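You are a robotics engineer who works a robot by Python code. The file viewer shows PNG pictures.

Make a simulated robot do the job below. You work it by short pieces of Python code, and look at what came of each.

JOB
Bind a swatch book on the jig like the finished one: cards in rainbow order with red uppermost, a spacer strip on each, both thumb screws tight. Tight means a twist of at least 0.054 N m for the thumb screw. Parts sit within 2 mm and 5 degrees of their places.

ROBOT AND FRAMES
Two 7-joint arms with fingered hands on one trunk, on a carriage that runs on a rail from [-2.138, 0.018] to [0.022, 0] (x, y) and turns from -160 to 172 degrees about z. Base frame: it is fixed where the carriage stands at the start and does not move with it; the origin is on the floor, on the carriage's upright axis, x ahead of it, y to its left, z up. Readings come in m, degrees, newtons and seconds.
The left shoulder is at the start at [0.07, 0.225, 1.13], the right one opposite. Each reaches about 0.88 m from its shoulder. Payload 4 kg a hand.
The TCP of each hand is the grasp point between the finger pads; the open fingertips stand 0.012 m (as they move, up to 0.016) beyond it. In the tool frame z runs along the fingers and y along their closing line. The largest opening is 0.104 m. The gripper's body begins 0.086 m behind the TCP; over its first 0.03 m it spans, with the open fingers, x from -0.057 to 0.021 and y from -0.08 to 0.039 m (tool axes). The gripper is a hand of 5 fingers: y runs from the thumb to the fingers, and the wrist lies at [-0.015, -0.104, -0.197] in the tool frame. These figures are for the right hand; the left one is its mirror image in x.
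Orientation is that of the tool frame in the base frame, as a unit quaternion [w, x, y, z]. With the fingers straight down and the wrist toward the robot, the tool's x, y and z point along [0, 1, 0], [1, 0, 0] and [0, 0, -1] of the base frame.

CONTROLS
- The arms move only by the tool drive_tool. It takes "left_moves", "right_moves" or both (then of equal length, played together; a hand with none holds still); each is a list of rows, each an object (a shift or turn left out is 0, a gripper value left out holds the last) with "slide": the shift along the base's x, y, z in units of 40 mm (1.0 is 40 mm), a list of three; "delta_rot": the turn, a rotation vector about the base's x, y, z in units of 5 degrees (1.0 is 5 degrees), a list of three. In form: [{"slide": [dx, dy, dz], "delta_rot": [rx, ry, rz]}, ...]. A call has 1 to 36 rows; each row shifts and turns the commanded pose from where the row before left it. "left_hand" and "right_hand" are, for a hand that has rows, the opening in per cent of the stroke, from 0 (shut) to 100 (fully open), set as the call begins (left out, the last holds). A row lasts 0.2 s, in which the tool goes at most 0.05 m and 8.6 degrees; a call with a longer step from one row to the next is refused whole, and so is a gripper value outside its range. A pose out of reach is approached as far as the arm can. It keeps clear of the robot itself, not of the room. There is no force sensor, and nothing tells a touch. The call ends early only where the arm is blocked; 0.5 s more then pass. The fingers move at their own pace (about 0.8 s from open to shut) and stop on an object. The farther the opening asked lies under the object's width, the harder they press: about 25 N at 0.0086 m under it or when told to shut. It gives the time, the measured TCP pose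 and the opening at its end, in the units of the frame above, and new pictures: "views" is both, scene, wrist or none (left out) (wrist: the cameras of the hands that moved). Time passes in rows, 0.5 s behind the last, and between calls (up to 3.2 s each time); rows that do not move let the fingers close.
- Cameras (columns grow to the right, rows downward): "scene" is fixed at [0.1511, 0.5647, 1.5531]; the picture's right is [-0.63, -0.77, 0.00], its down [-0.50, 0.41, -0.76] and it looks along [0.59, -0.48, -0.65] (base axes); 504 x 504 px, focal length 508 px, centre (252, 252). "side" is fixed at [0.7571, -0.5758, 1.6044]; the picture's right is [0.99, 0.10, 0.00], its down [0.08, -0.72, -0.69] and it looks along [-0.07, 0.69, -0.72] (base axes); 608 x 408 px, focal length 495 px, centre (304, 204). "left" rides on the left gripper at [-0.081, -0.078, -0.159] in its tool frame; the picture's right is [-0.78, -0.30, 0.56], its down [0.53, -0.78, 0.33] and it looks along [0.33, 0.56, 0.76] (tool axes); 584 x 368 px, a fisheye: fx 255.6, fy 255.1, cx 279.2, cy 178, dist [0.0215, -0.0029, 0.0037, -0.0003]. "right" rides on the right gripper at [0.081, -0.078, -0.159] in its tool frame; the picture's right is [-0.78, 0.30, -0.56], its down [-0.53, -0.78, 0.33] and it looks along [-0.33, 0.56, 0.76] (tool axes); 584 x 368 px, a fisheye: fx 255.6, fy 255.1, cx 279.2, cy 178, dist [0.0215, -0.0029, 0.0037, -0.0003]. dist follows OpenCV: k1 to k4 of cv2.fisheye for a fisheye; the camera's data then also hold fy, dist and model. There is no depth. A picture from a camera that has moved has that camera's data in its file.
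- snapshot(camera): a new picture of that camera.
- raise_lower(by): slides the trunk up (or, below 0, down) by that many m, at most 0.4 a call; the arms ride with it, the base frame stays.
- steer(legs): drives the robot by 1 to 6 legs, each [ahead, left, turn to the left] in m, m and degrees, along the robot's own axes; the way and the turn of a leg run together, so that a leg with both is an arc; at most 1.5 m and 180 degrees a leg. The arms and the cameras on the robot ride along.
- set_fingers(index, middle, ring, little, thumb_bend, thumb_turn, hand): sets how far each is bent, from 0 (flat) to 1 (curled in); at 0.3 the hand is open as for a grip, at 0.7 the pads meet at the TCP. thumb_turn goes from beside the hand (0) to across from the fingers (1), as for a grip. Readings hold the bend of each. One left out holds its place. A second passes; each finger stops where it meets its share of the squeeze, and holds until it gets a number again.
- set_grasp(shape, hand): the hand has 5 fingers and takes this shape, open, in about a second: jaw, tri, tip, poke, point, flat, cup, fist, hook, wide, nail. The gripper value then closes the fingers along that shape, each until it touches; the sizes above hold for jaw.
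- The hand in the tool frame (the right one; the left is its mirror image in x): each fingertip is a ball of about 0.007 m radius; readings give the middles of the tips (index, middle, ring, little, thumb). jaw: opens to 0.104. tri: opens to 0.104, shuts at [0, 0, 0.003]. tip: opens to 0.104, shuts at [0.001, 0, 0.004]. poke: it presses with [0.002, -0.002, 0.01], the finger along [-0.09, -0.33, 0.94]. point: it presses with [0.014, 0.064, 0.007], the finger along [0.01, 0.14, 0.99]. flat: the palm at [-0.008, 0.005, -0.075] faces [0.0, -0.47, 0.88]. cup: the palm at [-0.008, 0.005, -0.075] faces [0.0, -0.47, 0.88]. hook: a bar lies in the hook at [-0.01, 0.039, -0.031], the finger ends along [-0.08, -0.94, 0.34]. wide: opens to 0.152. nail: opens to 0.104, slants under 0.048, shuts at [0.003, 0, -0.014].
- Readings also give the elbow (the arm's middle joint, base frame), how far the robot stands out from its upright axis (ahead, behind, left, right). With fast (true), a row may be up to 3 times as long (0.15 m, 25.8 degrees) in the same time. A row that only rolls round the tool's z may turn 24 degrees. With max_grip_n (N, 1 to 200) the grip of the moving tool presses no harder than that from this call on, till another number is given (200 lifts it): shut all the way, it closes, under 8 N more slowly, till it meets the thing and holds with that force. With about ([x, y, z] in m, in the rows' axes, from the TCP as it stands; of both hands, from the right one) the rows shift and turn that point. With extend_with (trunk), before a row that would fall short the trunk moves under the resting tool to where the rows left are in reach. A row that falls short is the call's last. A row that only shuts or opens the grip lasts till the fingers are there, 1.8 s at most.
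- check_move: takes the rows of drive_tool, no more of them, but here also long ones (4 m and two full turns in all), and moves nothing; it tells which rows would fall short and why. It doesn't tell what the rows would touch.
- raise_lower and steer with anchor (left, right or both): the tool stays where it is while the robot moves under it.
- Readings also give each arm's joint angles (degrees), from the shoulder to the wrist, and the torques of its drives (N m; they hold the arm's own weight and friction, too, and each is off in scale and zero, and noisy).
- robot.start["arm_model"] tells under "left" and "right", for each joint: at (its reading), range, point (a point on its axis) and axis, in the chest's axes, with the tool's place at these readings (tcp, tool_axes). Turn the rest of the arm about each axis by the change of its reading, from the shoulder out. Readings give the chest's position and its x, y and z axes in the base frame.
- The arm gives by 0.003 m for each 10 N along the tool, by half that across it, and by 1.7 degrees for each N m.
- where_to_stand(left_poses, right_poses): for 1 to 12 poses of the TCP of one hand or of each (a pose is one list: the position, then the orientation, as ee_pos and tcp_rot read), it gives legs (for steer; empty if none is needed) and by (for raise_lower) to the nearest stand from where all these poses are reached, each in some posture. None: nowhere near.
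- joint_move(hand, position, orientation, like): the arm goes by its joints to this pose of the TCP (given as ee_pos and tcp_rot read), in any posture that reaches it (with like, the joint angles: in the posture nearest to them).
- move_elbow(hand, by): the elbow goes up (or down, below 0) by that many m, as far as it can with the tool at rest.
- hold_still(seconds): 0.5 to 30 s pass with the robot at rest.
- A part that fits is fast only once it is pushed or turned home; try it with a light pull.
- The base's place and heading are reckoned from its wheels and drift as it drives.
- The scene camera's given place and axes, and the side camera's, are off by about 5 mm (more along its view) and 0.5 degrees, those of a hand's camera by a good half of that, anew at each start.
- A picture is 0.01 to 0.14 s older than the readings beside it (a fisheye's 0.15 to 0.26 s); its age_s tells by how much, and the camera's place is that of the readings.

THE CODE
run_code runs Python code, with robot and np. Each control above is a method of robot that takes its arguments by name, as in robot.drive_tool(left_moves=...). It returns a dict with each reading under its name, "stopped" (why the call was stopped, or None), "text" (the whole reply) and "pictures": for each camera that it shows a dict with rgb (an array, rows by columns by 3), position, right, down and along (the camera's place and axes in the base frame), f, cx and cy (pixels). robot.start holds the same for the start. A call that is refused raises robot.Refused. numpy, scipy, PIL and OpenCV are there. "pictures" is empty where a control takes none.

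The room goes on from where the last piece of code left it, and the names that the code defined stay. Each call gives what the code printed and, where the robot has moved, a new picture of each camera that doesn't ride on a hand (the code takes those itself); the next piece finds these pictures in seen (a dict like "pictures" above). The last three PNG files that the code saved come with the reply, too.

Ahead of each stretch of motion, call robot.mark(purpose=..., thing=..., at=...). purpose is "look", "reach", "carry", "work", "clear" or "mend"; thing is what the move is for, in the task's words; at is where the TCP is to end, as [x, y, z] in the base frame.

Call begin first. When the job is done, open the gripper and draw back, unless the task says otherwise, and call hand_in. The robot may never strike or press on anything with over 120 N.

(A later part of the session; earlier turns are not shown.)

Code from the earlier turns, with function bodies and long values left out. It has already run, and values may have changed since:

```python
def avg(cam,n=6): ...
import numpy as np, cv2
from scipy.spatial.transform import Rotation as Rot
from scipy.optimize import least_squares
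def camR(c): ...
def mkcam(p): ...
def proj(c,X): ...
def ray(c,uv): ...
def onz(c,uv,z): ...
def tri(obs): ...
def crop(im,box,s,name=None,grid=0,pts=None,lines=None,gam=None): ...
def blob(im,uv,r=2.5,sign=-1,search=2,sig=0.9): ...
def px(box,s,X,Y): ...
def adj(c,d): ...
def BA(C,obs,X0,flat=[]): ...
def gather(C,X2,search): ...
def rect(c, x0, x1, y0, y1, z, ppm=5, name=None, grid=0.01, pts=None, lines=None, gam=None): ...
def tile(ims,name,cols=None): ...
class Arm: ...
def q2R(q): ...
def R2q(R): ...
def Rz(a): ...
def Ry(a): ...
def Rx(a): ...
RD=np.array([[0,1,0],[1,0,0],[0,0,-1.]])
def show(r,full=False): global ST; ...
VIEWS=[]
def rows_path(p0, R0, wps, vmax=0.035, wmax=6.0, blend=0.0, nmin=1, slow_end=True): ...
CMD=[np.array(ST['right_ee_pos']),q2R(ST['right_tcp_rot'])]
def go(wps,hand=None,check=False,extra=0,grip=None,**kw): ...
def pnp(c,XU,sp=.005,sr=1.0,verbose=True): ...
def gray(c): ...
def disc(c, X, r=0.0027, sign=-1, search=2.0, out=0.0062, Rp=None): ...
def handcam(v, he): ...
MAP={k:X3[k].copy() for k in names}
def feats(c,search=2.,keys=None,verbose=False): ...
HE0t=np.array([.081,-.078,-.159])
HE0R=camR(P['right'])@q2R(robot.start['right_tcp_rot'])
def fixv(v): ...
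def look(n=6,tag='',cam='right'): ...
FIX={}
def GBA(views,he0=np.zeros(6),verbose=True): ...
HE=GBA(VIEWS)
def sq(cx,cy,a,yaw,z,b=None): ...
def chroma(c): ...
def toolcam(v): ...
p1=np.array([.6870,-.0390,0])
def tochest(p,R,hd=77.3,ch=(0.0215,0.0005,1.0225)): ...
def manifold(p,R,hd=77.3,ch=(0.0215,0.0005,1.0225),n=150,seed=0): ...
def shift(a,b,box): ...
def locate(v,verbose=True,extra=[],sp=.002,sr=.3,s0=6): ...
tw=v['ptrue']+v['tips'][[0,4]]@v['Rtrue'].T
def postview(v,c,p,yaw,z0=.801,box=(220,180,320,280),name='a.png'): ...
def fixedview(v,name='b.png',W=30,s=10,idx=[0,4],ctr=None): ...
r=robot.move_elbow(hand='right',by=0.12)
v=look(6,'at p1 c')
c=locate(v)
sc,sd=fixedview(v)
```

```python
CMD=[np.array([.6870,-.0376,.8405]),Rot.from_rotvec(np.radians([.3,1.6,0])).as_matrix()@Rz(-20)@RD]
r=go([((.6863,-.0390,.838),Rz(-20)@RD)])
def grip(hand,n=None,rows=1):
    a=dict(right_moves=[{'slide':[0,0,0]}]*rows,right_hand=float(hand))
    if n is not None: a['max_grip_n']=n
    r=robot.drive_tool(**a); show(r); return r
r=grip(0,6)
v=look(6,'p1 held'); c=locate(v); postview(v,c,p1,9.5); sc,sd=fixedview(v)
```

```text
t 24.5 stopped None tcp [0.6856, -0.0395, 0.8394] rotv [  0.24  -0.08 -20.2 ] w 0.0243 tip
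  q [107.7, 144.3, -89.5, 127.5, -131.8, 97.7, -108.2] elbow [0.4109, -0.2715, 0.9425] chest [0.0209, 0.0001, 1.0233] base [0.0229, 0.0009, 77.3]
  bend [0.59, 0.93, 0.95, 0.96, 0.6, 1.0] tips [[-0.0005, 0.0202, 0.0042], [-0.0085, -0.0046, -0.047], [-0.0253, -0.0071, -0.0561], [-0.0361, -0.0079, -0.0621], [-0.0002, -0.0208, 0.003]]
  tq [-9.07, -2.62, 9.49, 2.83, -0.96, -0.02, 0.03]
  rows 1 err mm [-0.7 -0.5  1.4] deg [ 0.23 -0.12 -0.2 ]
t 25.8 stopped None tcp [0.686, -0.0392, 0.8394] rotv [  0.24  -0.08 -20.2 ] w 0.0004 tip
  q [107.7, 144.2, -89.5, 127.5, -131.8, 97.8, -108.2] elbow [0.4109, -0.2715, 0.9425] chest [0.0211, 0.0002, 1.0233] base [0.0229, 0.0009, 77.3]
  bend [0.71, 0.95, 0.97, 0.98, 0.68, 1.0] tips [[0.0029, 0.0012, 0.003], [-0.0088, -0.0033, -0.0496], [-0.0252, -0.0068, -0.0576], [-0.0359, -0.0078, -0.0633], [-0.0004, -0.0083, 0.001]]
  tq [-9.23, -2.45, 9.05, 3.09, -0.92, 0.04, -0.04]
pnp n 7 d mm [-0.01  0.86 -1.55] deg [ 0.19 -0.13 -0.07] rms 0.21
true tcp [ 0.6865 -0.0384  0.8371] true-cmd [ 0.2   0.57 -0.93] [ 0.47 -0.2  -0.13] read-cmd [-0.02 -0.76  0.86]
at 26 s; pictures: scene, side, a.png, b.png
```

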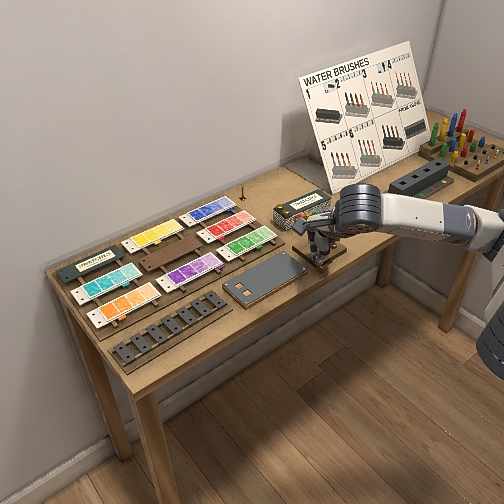

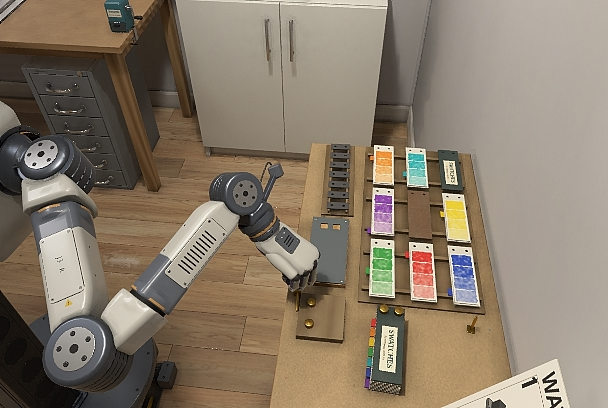

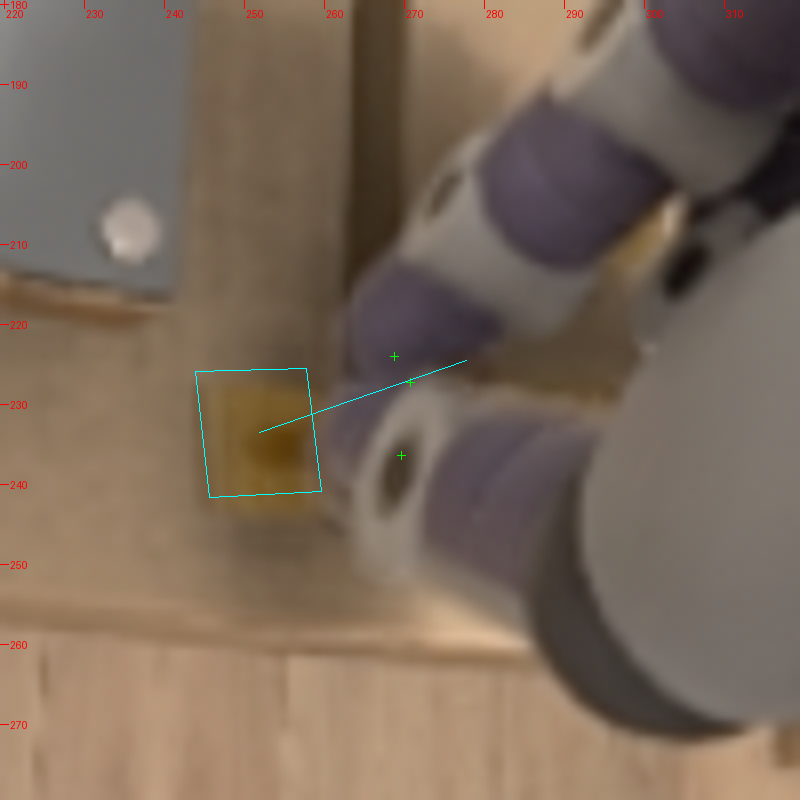

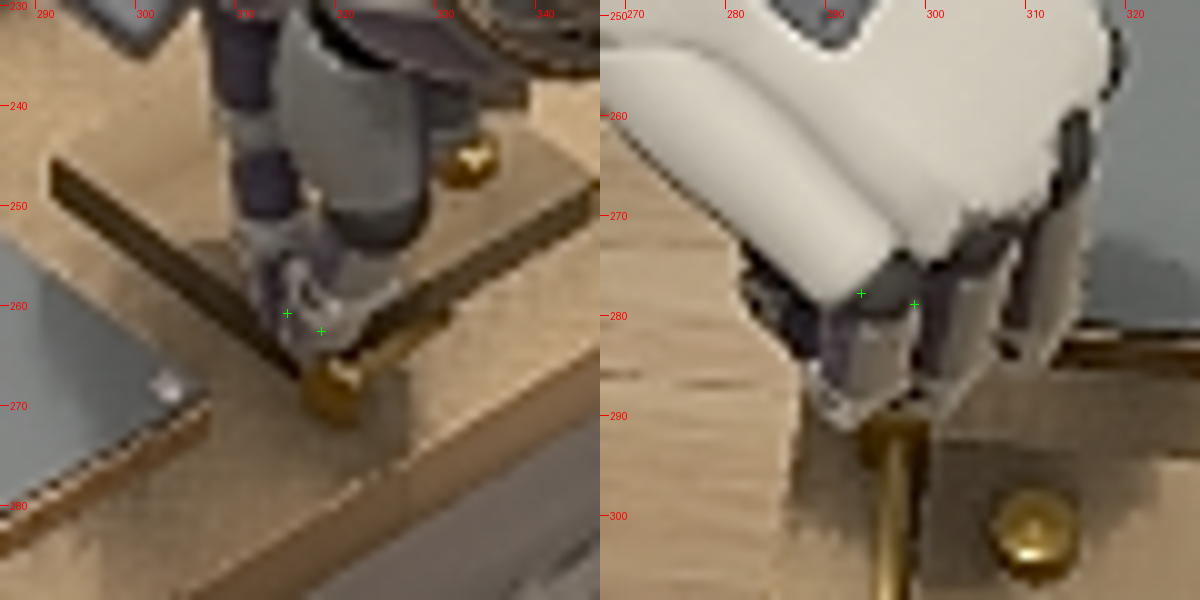

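```python
robot.mark(purpose='mend',thing='binding post',at=[0.686,-0.039,0.838])
r=robot.hold_still(seconds=0.5); show(r)
v=look(6,'p1 fallen'); c=locate(v); crop(v['rgb'],(200,170,360,290),7,'a.png',10,gam=.7)
sc=look(4,cam='scene'); sd=look(4,cam='side')
tile([crop(sc['rgb'],(295,235,355,295),10,grid=10,gam=.8),crop(sd['rgb'],(270,265,330,325),10,grid=10,gam=.8)],'b.png')
```

```text
t 26.7 stopped None tcp [0.686, -0.0393, 0.8394] rotv [  0.24  -0.08 -20.2 ] w 0.0001 tip
  q [107.7, 144.2, -89.5, 127.5, -131.8, 97.8, -108.2] elbow [0.4109, -0.2715, 0.9425] chest [0.0211, 0.0002, 1.0233] base [0.0229, 0.0009, 77.3]
  bend [0.71, 1.0, 1.0, 1.0, 0.69, 1.0] tips [[0.0029, 0.0012, 0.003], [-0.0085, -0.0032, -0.0573], [-0.0251, -0.0071, -0.0639], [-0.0365, -0.0059, -0.0693], [-0.0007, -0.0064, 0.0017]]
  tq [-8.69, -2.82, 8.81, 3.27, -0.89, -0.03, -0.08]
pnp n 7 d mm [ 0.05  0.83 -1.52] deg [ 0.18 -0.11 -0.05] rms 0.24
true tcp [ 0.6865 -0.0385  0.8371] true-cmd [ 0.24  0.55 -0.91] [ 0.47 -0.18 -0.12] read-cmd [-0.04 -0.77  0.85]
at 27 s; pictures: scene, side, a.png, b.png
```

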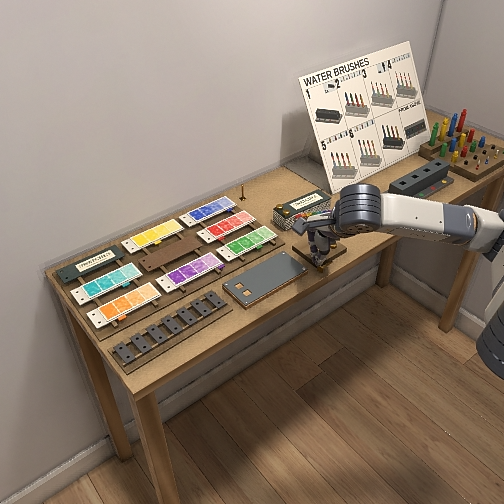

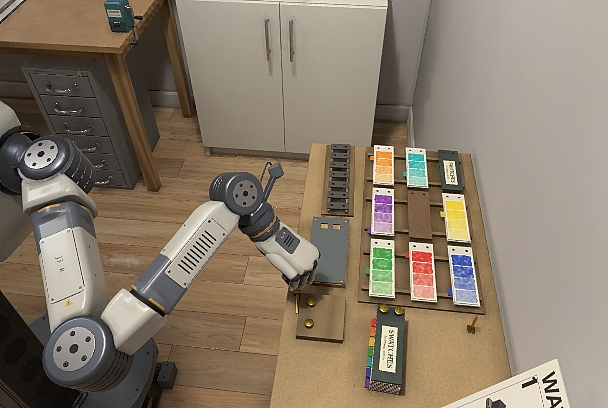

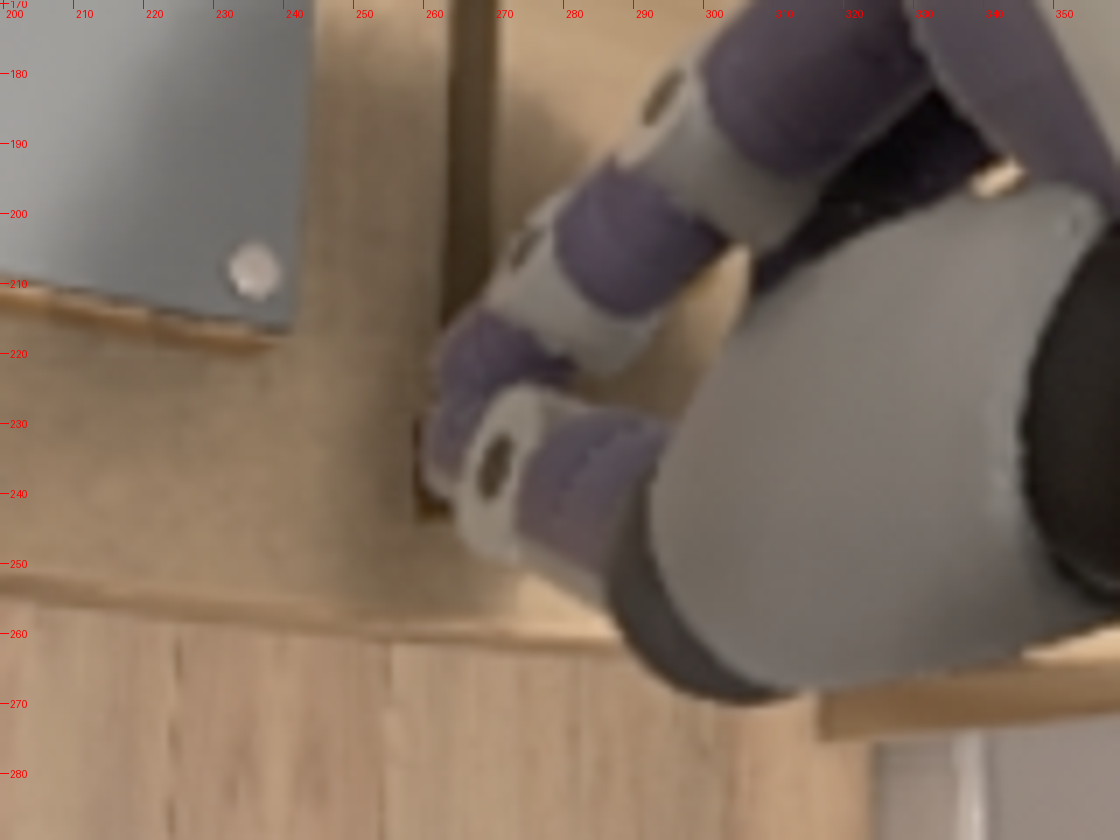

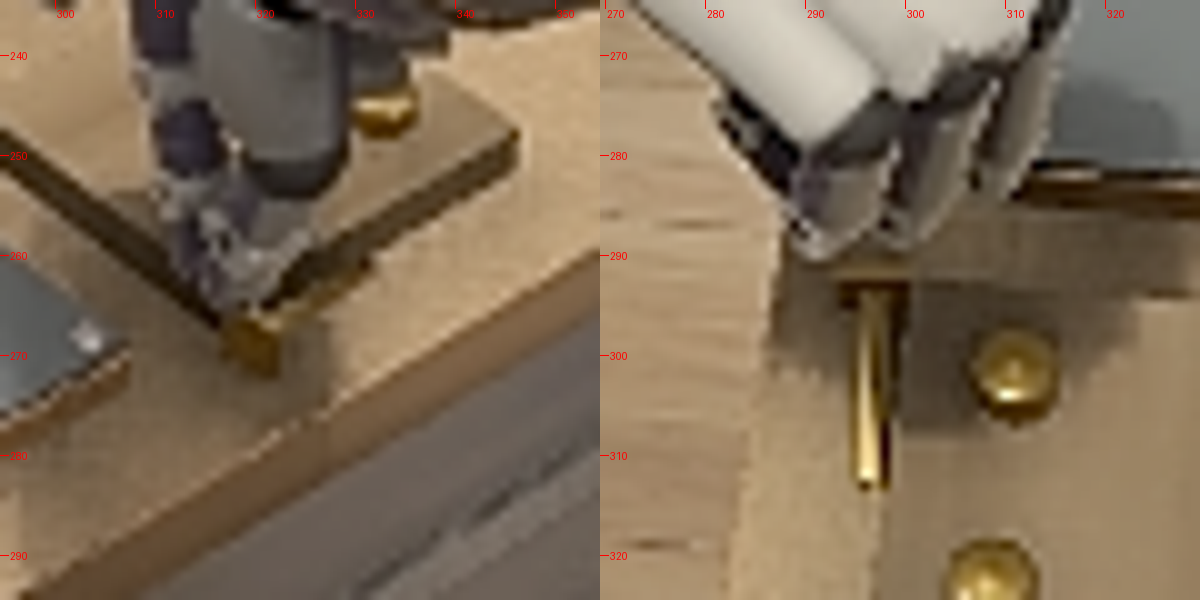

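```python
def lying(px_,py_,yaw,z0=.799,a=.014,t=.0017,Lr=.043,th=None):
    # pivot: bottom edge of the foot (underside face), rod pointing to -y turned by yaw
    th=np.degrees(np.arcsin((a/2-.002)/Lr)) if th is None else th
    R=Rz(yaw)@Rx(90+th); o=np.array([px_,py_,z0+(t*np.sin(np.radians(th)) if th>0 else 0)])
    T=lambda P:(np.array(P,float)+[0,a/2,0])@R.T+o
    return [T(sq(0,0,a,0,0)),T(sq(0,0,a,0,t)),T([[.002,0,t],[.002,0,Lr],[-.002,0,Lr],[-.002,0,t]])]
tip=tri([(sc,px((295,235),10,368,264)),(sd,px((270,265),10,872-600,486))]); print(tip)
print(onz(sd,px((270,265),10,872-600,486),.801),onz(sd,px((270,265),10,845-600,283),.813),onz(sd,px((270,265),10,908-600,283),.813))
L=lying(.6855,-.0455,3.5)
tile([crop(sc['rgb'],(305,250,345,280),15,grid=5,gam=.8,lines=[proj(sc,l) for l in L]),crop(sd['rgb'],(280,285,320,320),15,grid=5,gam=.8,lines=[proj(sd,l) for l in L]),crop(v['rgb'],(245,215,285,255),15,grid=5,gam=.7,lines=[proj(c,l) for l in L])],'a.png',2)
cc=VIEWS[2]['pnp']
tile([rect(cc,.66,.79,-.145,-.01,.811,5,gam=.7),rect(FIX['side'],.66,.79,-.145,-.01,.811,5,gam=.7)],'b.png')
for roll in (-25,):
  for yaw in (0,20):
    R=Rx(roll)@Rz(yaw)@RD; p=np.array([.685,-.04,.815])-R@[0,.02,.004]
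    print(roll,yaw,p)
    for a,m,q,el in manifold(p,R,n=120):
        if q[1]>90 and q[5]>0 or (q[1]<90 and q[5]>0): print('  ',round(a),round(m),q.round(0),el.round(2))
```

```text
(array([ 0.69019508, -0.09037846,  0.80215933]), [array([0.09, 0.04]), array([ 0.07, -0.03])])
[ 0.68996882 -0.08976194  0.801     ] [ 0.68085042 -0.0537817   0.813     ] [ 0.69273337 -0.05256881  0.813     ]
-25 0 [ 0.665      -0.03830953  0.81862523]
   -159 10 [ 26.  18.  77. 132. 143. 105. 137.] [0.41 0.13 0.74]
   -140 12 [ 43.  15.  81. 132. 134.  93. 124.] [0.41 0.22 0.79]
   -128 12 [ 54.  13.  83. 132. 130.  85. 117.] [0.41 0.26 0.83]
   -127 12 [ 55.  13.  84. 132. 130.  84. 116.] [0.41 0.26 0.84]
   -121 12 [ 60.  13.  85. 132. 128.  80. 113.] [0.41 0.28 0.86]
   -116 12 [ 65.  12.  87. 132. 127.  76. 110.] [0.41 0.29 0.88]
   -113 12 [ 67.  12.  87. 132. 126.  74. 108.] [0.41 0.29 0.9 ]
   -110 12 [ 70.  12.  88. 132. 126.  72. 107.] [0.41 0.3  0.91]
   -56 12 [119.  16. 102. 132. 134.  31.  66.] [0.43 0.27 1.17]
   -36 3 [137.  21. 105. 132. 161.  20.  28.] [0.44 0.2  1.25]
   -35 0 [139.  21. 105. 132. 164.  20.  24.] [0.44 0.19 1.25]
   -21 0 [ 151.   24.  107.  132. -164.   20.  -15.] [0.44 0.13 1.28]
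   -21 1 [ 152.   24.  107.  132. -163.   20.  -16.] [0.44 0.13 1.29]
   -20 2 [ 152.   24.  107.  132. -162.   20.  -17.] [0.44 0.13 1.29]
   -20 2 [ 152.   25.  107.  132. -162.   20.  -18.] [0.44 0.13 1.29]
   -11 9 [ 161.   27.  107.  132. -146.   24.  -38.] [0.45 0.08 1.3 ]
   -1 0 [ 170.   29.  107.  132. -135.   29.  -54.] [0.45 0.03 1.3 ]
   13 0 [   4.  147.  -73.  132. -127.   39.  -69.] [ 0.45 -0.04  1.3 ]
   13 0 [   4.  147.  -73.  132. -127.   40.  -70.] [ 0.45 -0.04  1.3 ]
   15 1 [   6.  146.  -74.  132. -127.   41.  -71.] [ 0.45 -0.05  1.29]
   20 2 [  12.  145.  -74.  132. -125.   45.  -75.] [ 0.45 -0.08  1.29]
   41 6 [  34.  141.  -78.  132. -124.   61.  -89.] [ 0.45 -0.17  1.23]
   53 8 [  48.  139.  -82.  132. -126.   70.  -96.] [ 0.45 -0.21  1.19]
   54 8 [  49.  139.  -82.  132. -126.   71.  -97.] [ 0.45 -0.21  1.19]
   71 10 [  69.  137.  -88.  132. -129.   83. -107.] [ 0.45 -0.25  1.11]
   71 10 [  70.  137.  -88.  132. -130.   84. -107.] [ 0.45 -0.25  1.11]
   77 10 [  77.  137.  -90.  132. -131.   88. -111.] [ 0.45 -0.26  1.08]
   79 10 [  79.  137.  -91.  132. -132.   89. -112.] [ 0.44 -0.26  1.07]
   104 8 [ 108.  139.  -99.  132. -143.  105. -129.] [ 0.44 -0.26  0.94]
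   107 7 [ 112.  140. -100.  132. -145.  107. -131.] [ 0.44 -0.25  0.93]
   109 0 [ -66.   40.   79.  132. -146.  108. -133.] [ 0.44 -0.25  0.92]
   109 1 [ -65.   40.   79.  132. -146.  108. -133.] [ 0.44 -0.25  0.92]
   124 0 [ -49.   37.   76.  132. -156.  115. -146.] [ 0.43 -0.22  0.85]
-25 20 [ 0.66620615 -0.04450904  0.82151611]
   -153 1 [ 30.  24.  82. 130. 150. 114. 115.] [0.44 0.13 0.76]
   -126 14 [ 56.  22.  85. 130. 134.  98.  95.] [0.45 0.24 0.85]
   -117 14 [ 65.  21.  86. 130. 130.  92.  89.] [0.46 0.26 0.89]
   -115 14 [ 67.  21.  87. 130. 129.  90.  88.] [0.46 0.27 0.9 ]
   -112 14 [ 69.  21.  87. 130. 128.  89.  86.] [0.46 0.27 0.91]
   -108 14 [ 73.  21.  88. 130. 126.  85.  84.] [0.46 0.28 0.93]
   -105 14 [ 76.  21.  88. 130. 126.  84.  82.] [0.46 0.28 0.95]
   -102 14 [ 78.  21.  88. 130. 125.  81.  81.] [0.46 0.29 0.96]
   -93 14 [ 88.  20.  90. 130. 122.  74.  76.] [0.46 0.29 1.01]
   -68 14 [110.  21.  93. 130. 119.  54.  63.] [0.46 0.27 1.13]
   -41 14 [136.  23.  97. 130. 122.  32.  45.] [0.45 0.19 1.24]
   -12 1 [164.  27.  99. 130. 163.  14. -11.] [0.44 0.07 1.3 ]
   35 0 [  30.  147.  -82.  130. -120.   39. -111.] [ 0.42 -0.16  1.26]
   35 0 [  30.  147.  -82.  130. -120.   39. -111.] [ 0.42 -0.16  1.26]
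   35 0 [  30.  147.  -82.  130. -120.   39. -111.] [ 0.42 -0.16  1.26]
   35 0 [  31.  147.  -82.  130. -120.   39. -111.] [ 0.42 -0.16  1.26]
   35 0 [  31.  147.  -82.  130. -120.   39. -111.] [ 0.42 -0.16  1.26]
   36 0 [  32.  147.  -82.  130. -119.   40. -112.] [ 0.42 -0.16  1.26]
   63 3 [  61.  144.  -86.  130. -120.   62. -128.] [ 0.42 -0.25  1.15]
   75 3 [  73.  144.  -88.  130. -121.   71. -134.] [ 0.41 -0.27  1.1 ]
   75 3 [  74.  144.  -88.  130. -122.   72. -134.] [ 0.41 -0.27  1.1 ]
   81 3 [  80.  144.  -89.  130. -123.   76. -137.] [ 0.41 -0.28  1.07]
   83 4 [  83.  143.  -89.  130. -124.   78. -139.] [ 0.41 -0.28  1.06]
   100 3 [ 101.  144.  -92.  130. -129.   90. -148.] [ 0.41 -0.28  0.97]
   113 1 [ -65.   36.   86.  130. -134.  100. -156.] [ 0.41 -0.26  0.91]
   115 3 [ -63.   36.   86.  130. -136.  101. -157.] [ 0.41 -0.26  0.9 ]
   123 2 [ 126.  145.  -96.  130. -140.  106. -163.] [ 0.42 -0.24  0.87]
   131 3 [ -45.   34.   83.  130. -145.  111. -169.] [ 0.42 -0.21  0.83]
at 27 s; pictures: a.png, b.png
```

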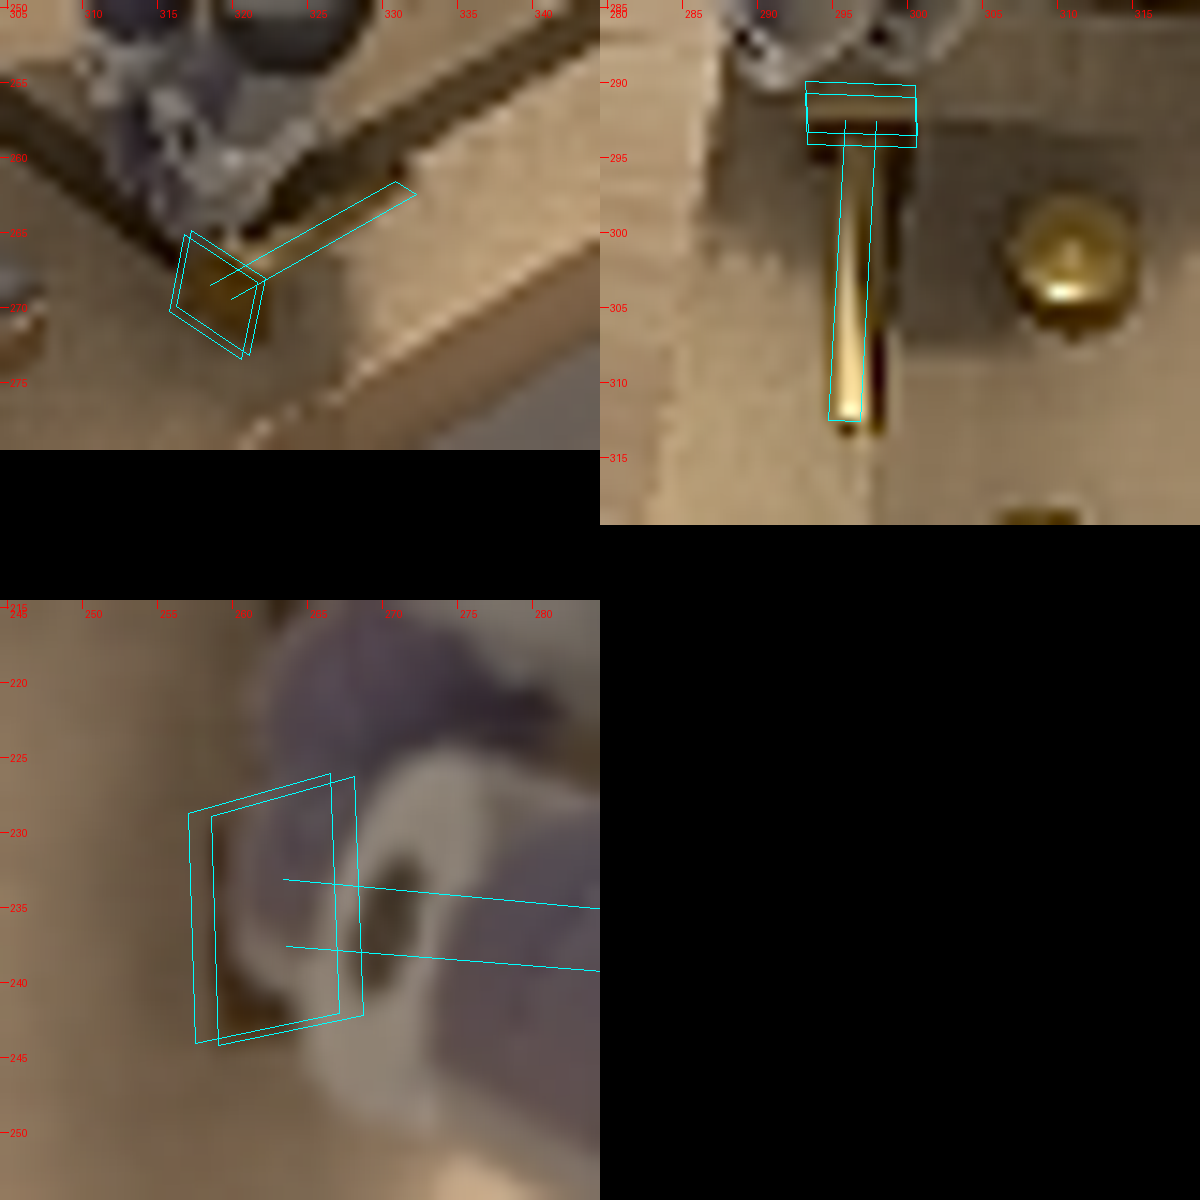

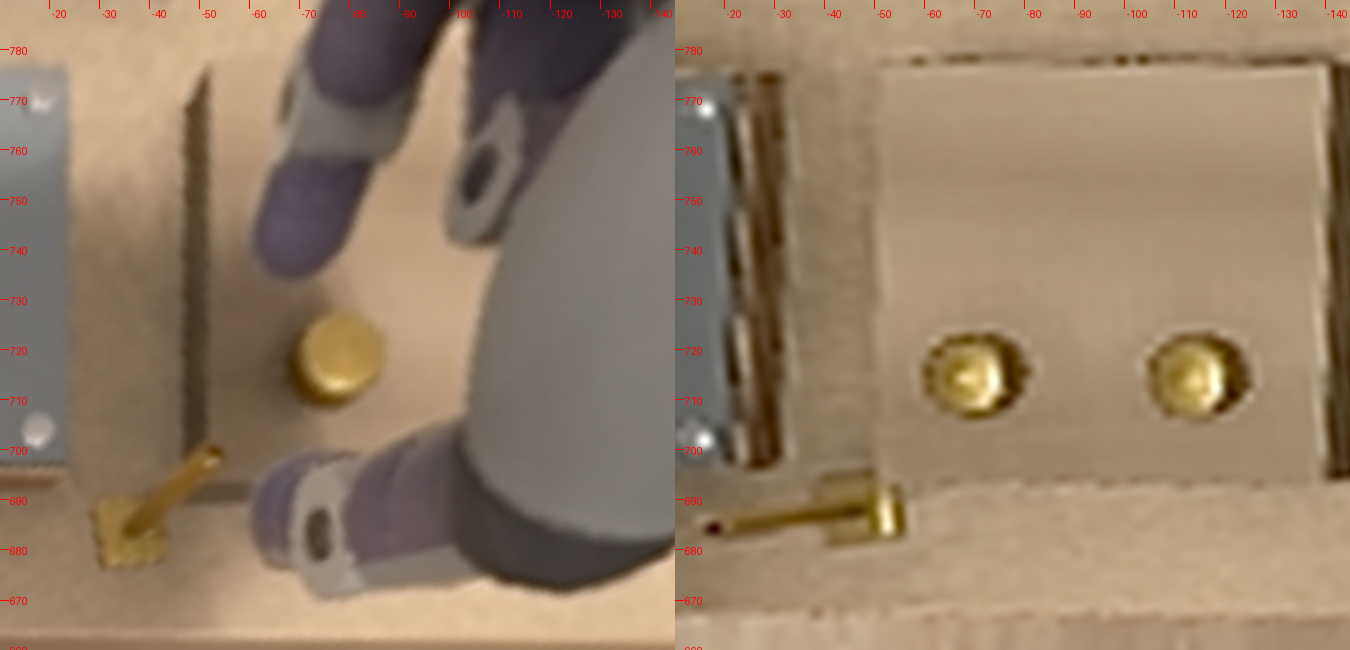

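```python
Rp=Rz(5)@Rx(-25)@RD; IDX=np.array([-.0005,.0210,.004])
ball=np.array([.6860,-.0470,.8290]); pt=ball-Rp@IDX
robot.mark(purpose='mend',thing='binding post',at=[float(x) for x in pt])
go([(pt,Rp)],check=True,wmax=5)
r=go([(pt,Rp)],hand=25,wmax=5,extra=2,grip=2)
v=look(8,'prepoke'); c=locate(v)
L=lying(.6862,-.047,5,z0=.7995)
crop(v['rgb'],(210,160,330,280),8,'a.png',10,gam=.7,lines=[proj(c,l) for l in L],pts=proj(toolcam(v),v['tips'][[0,4]]))
sc,sd=fixedview(v,ctr=np.array([.686,-.05,.815]))
```

```text
10 every row is in reach
right fingertips at the last pose, as now bent (base frame): [[0.665, -0.046, 0.83], [0.659, -0.032, 0.889], [0.657, -0.044, 0.902], [0.658, -0.053, 0.912], [0.657, -0.049, 0.832]]
t 29.2 stopped None tcp [0.6632, -0.0483, 0.8342] rotv [-25.01  -1.14   4.66] w 0.0234 tip
  q [95.0, 142.1, -91.6, 133.6, -135.8, 95.1, -127.9] elbow [0.4178, -0.2772, 0.996] chest [0.0206, -0.0002, 1.0218] base [0.0229, 0.0009, 77.3]
  bend [0.59, 0.93, 0.95, 0.96, 0.61, 1.0] tips [[-0.0004, 0.0205, 0.0051], [-0.0093, -0.0021, -0.047], [-0.0255, -0.0072, -0.0553], [-0.0362, -0.0077, -0.0623], [0.0, -0.0208, 0.003]]
  tq [-8.77, -1.49, 9.4, 2.79, -1.09, 0.2, 0.0]
  rows 12 err mm [-1.7 -1.6  1.8] deg [-0.02 -0.11 -0.24]
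pnp n 4 d mm [-1.66  0.05 -1.23] deg [0.3  0.02 0.01] rms 0.24
true tcp [ 0.6629 -0.0478  0.8318] true-cmd [-2.02 -1.08 -0.65] [ 0.38 -0.16 -0.31] read-cmd [-0.34 -1.73  1.31]
at 29 s; pictures: scene, side, a.png, b.png
```

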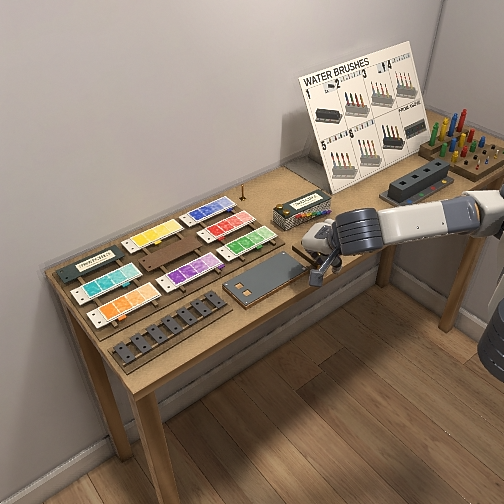

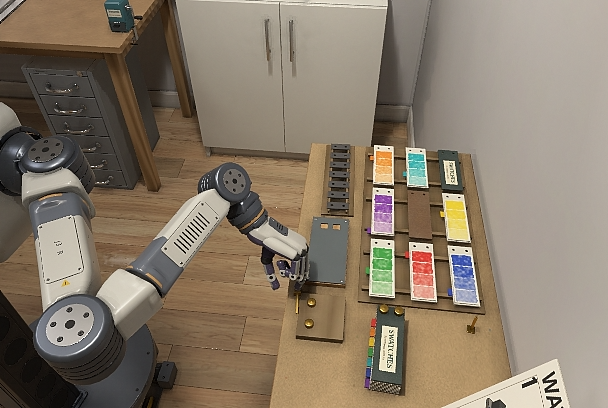

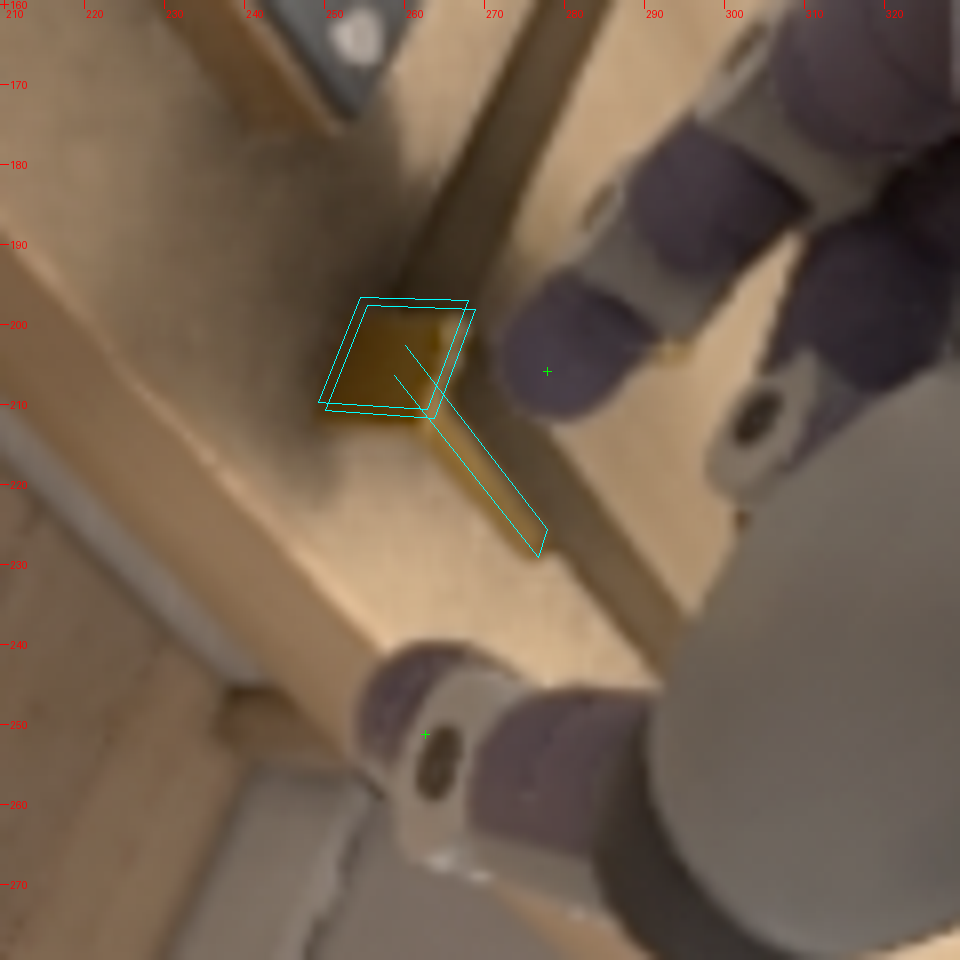

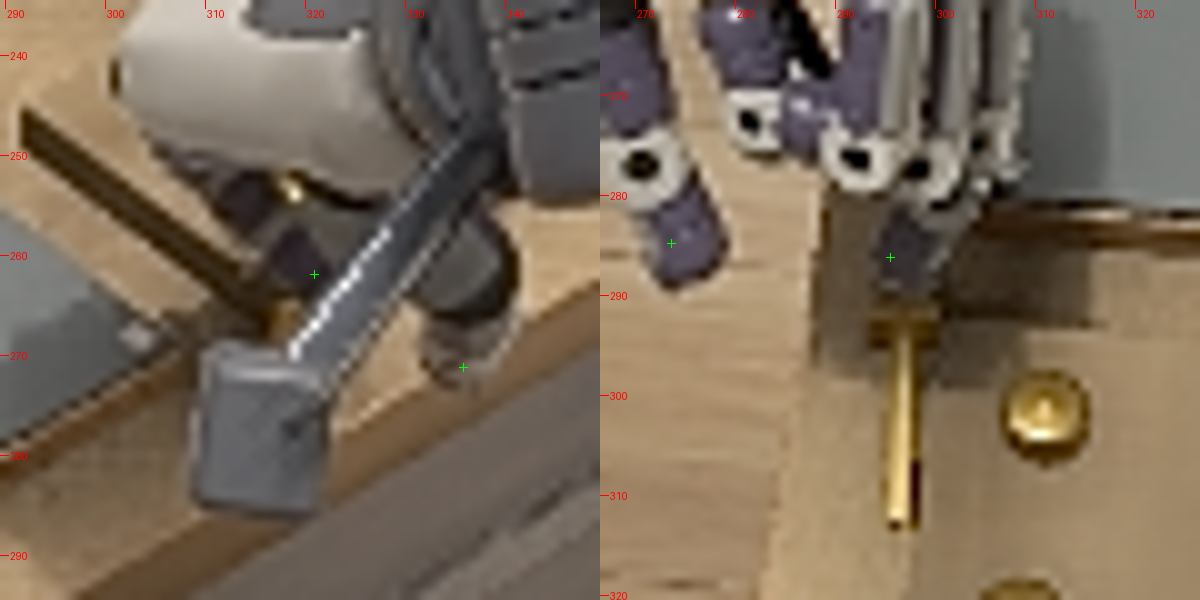

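```python
sd=look(8,cam='side')
crop(v['rgb'],(240,185,300,240),20,'a.png',5,gam=.5)
crop(sd['rgb'],(268,274,312,318),24,'b.png',2,gam=.6)
crop(v['rgb'],(0,0,584,368),2,'c.png',20,pts=proj(c,np.array(list(MAP.values()))))
```

```text
at 29 s; pictures: a.png, b.png, c.png
```

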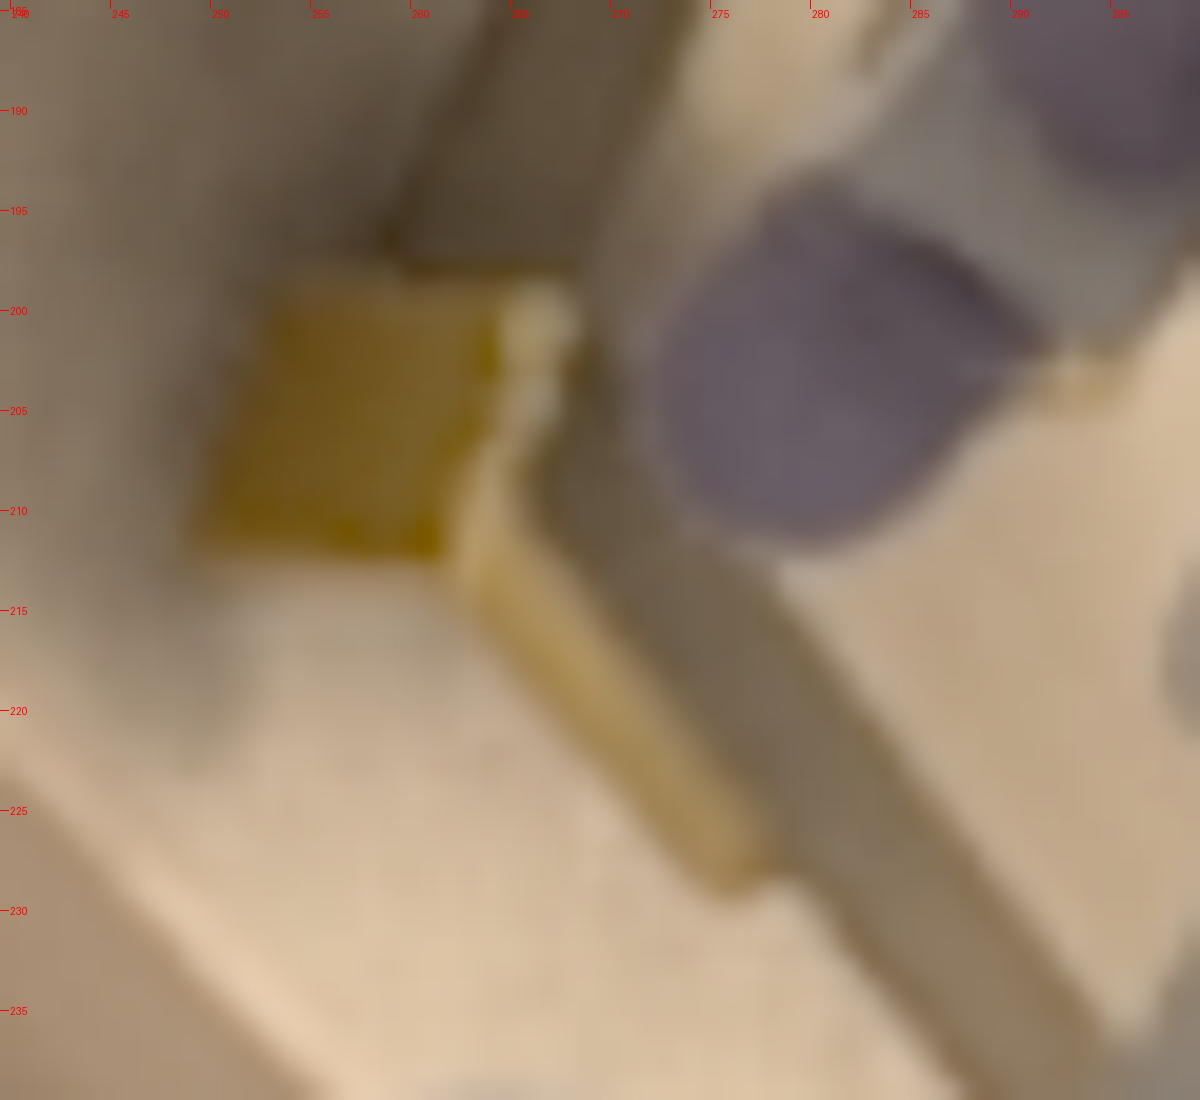

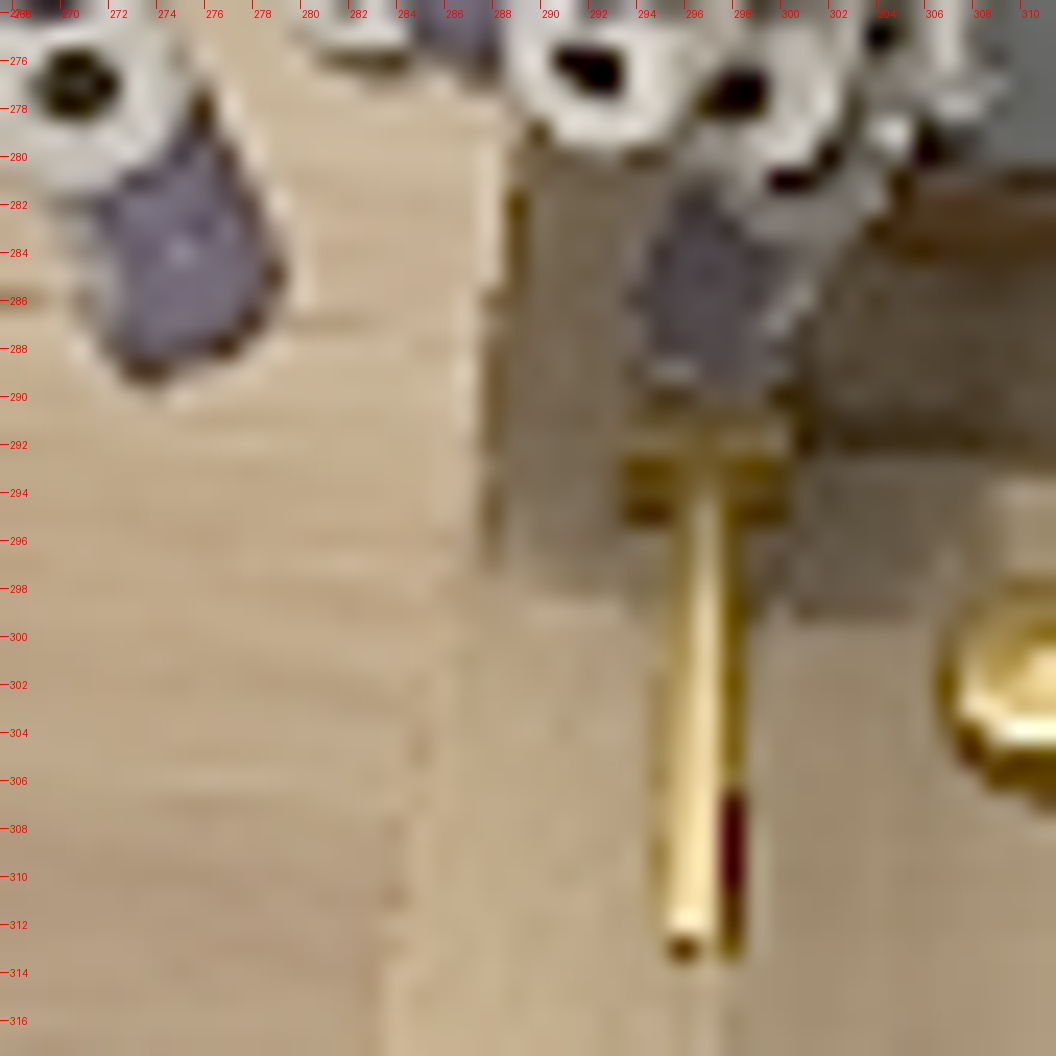

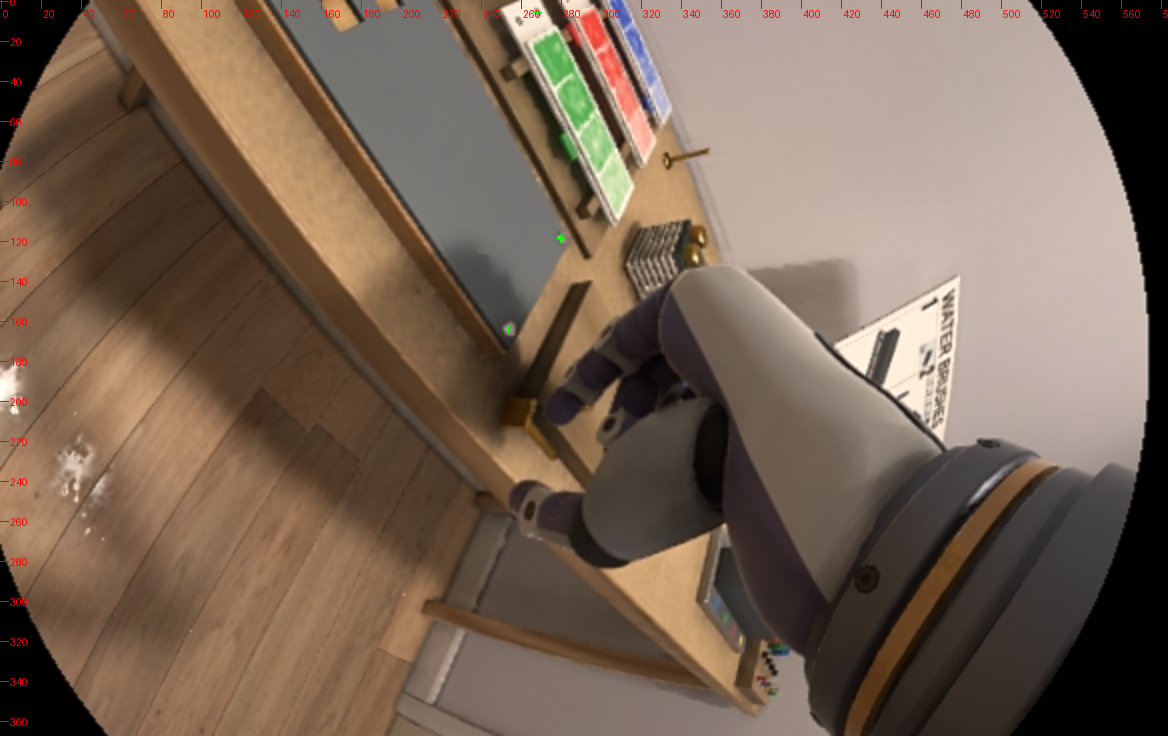

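```python
def Tly(px_,py_,yaw,z0,t,a=.014,Lr=.0435):
    th=np.degrees(np.arcsin((a/2-.002)/(Lr-t))); R=Rz(yaw)@Rx(90+th); o=np.array([px_,py_,z0+t*np.sin(np.radians(th))])
    return lambda P:(np.array(P,float)+[0,a/2,0])@R.T+o
c0=handcam(v,HE); XU=[(MAP[k],d['uv'],.7 if k[0]=='j' else .15) for k,d in v['obs'].items()]
def f(x):
    cc=adj(c0,x[:6]); T=Tly(x[6],x[7],x[8]*1000,x[9],x[10]); a=.007; r=[x[:3]/.0015,x[3:6]/np.radians(.15)]
    r+=[(proj(cc,X)-u)/s for X,u,s in XU]
    r+=[(proj(cc,T([[-a,-a,0],[a,-a,0],[-a,a,0],[a,a,0],[0,0,.0425]]))-[(249.3,212.4),(253.2,198.8),(261.8,212.6),(264.8,198.6),(276.3,226.8)]).ravel()/.5]
    r+=[(proj(sd,T([[-a,a,x[10]],[a,a,x[10]],[-a,-a,x[10]],[a,-a,x[10]],[0,0,.0435]]))-[(293.4,292.4),(300.5,292.7),(293.4,295.3),(300.5,295.5),(296.0,313.0)]).ravel()/.4]
    r+=[[(x[9]-.7995)/.001,(x[10]-.002)/.001]]
    r+=[(proj(cc,x[11:14])-(279.8,204.6))/.5,(proj(sd,x[11:14])-(297.4,286.5))/.4,(proj(cc,x[14:17])-(264.5,250.1))/.5,(proj(sd,x[14:17])-(275.0,285.0))/.4]
    return np.concatenate(r)
s=least_squares(f,np.r_[np.zeros(6),.686,-.047,.005,.7995,.002,.686,-.047,.829,.645,-.05,.829],x_scale=.001); x=s.x
print((x[:3]*1000).round(2),np.degrees(x[3:6]).round(2),x[6:11].round(4),'index',x[11:14].round(4),'thumb',x[14:17].round(4)); print(s.fun.round(1))
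print(np.sqrt(np.diag(np.linalg.inv(s.jac.T@s.jac))).round(4))
cc=adj(c0,x[:6]); T=Tly(x[6],x[7],x[8]*1000,x[9],x[10]); print('top edge',T([0,.007,0]),T([0,.007,x[10]]),'bottom',T([0,-.007,0]))
Rc=HE0R@Rot.from_rotvec(HE[3:]).as_matrix().T; Rt=cc['R'].T@Rc; pt_=cc['t']-Rt@(HE0t+HE[:3]); print(pt_,Rt.T@(x[11:14]-pt_),Rt.T@(x[14:17]-pt_))
print('radii',7.6/255.6*np.linalg.norm(x[11:14]-cc['t']),10.3/255.6*np.linalg.norm(x[14:17]-cc['t']))
```

```text
[-0.85  0.69 -1.51] [ 0.1   0.04 -0.04] [ 0.6849 -0.0471  0.0072  0.7987  0.003 ] index [ 0.6866 -0.0494  0.828 ] thumb [ 0.6446 -0.0513  0.8296]
[-0.6  0.5 -1.   0.7  0.2 -0.2  0.5  0.5 -0.4 -0.6 -1.   0.8 -1.   1.2
 -2.6 -1.1 -0.3 -1.1 -0.   0.4  3.6  0.3 -0.4  1.  -1.3 -0.3 -0.6 -1.4
 -0.9  0.8 -0.5 -0.1  2.3  1.7 -0.8  1.   0.1 -0.4 -0.6  0.3  0.  -0.2
 -0.4  0.1]
[0.0005 0.0006 0.0006 0.0023 0.0021 0.002  0.0003 0.0005 0.0006 0.0004
 0.0006 0.0005 0.0006 0.0006 0.0005 0.0006 0.0006]
top edge [ 0.68515406 -0.0487785   0.81299731] [ 0.68552497 -0.05169629  0.81263172] bottom [ 0.68493629 -0.04706543  0.79910422]
[ 0.66355041 -0.04759056  0.83191952] [-0.00166746  0.02280771  0.00520178] [-0.00102142 -0.01920764  0.00293517]
radii 0.006262754564187924 0.007737641269686809
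at 29 s; pictures: none, as the robot has not moved
```

```python
B_=np.array([.68494,-.0471,.7987]); ey=Rz(7)@[0,1,0]; ez=np.array([0,0,1.])
def ballpos(th,n0=5,intf=.0012,r=.0063,t=.003):
    s,c_=np.sin(np.radians(th)),np.cos(np.radians(th)); n1=n0+np.degrees(t/r); n=np.clip(th,n0,n1); u=np.radians(n-n0)*r
    P2=.014*np.array([s,c_])+u*np.array([-c_,s])+r*np.array([np.sin(np.radians(n)),np.cos(np.radians(n))])
    P2*=1-intf/np.linalg.norm(P2); return B_+P2[0]*ey+P2[1]*ez
ball0=x[11:14].copy(); cmd0=CMD[0].copy()
def steps(ps,**kw):
    rows=[]; p=CMD[0].copy()
    for q in ps: rows.append({'slide':[float(a) for a in (np.array(q)-p)/.04]}); p=np.array(q)
    r=robot.drive_tool(right_moves=rows,**kw); CMD[0]=p; show(r); print('err',((np.array(r['right_ee_pos'])-p)*1000).round(1)); return r
bp=[ballpos(-7)+[0,0,.004],ballpos(-7)+[0,0,.001],ballpos(-7),ballpos(-7),ballpos(2),ballpos(12),ballpos(22),ballpos(30),ballpos(30),ballpos(30)]
print(np.round(bp,4))
r=steps([cmd0+b-ball0 for b in bp])
v=look(6,'poke1'); sd=look(4,cam='side'); c=locate(v)
tile([crop(v['rgb'],(235,180,305,240),10,grid=5,gam=.5),crop(sd['rgb'],(275,270,320,320),12,grid=5,gam=.6)],'a.png')
```

```text
[[ 0.6851 -0.0482  0.8217]
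 [ 0.6851 -0.0482  0.8187]
 [ 0.6851 -0.0482  0.8177]
 [ 0.6851 -0.0482  0.8177]
 [ 0.6848 -0.0461  0.8178]
 [ 0.6845 -0.0439  0.8175]
 [ 0.6843 -0.0416  0.8171]
 [ 0.684  -0.0398  0.8165]
 [ 0.684  -0.0398  0.8165]
 [ 0.684  -0.0398  0.8165]]
t 31.3 stopped None tcp [0.6602, -0.0363, 0.8222] rotv [-25.01  -1.14   4.66] w 0.0271 tip
  q [91.0, 140.1, -93.1, 134.1, -135.9, 93.1, -122.5] elbow [0.4326, -0.2761, 1.011] chest [0.0217, 0.0001, 1.0193] base [0.0229, 0.0009, 77.3]
  bend [0.6, 0.93, 0.95, 0.96, 0.61, 1.0] tips [[-0.0008, 0.0197, 0.0033], [-0.0093, -0.0021, -0.047], [-0.0255, -0.0072, -0.0553], [-0.0362, -0.0077, -0.0623], [0.0, -0.0208, 0.003]]
  tq [-7.58, -0.44, 9.08, 2.45, -1.07, 0.13, -0.09]
err [-2.1  0.8  1.2]
pnp n 4 d mm [-1.05  0.78 -1.38] deg [ 0.31  0.03 -0.15] rms 0.27
true tcp [ 0.66   -0.0363  0.8204] true-cmd [-2.31  0.79 -0.57] [ 0.4  -0.07 -0.38] read-cmd [-0.84 -0.36  1.58]
at 31 s; pictures: scene, side, a.png
```

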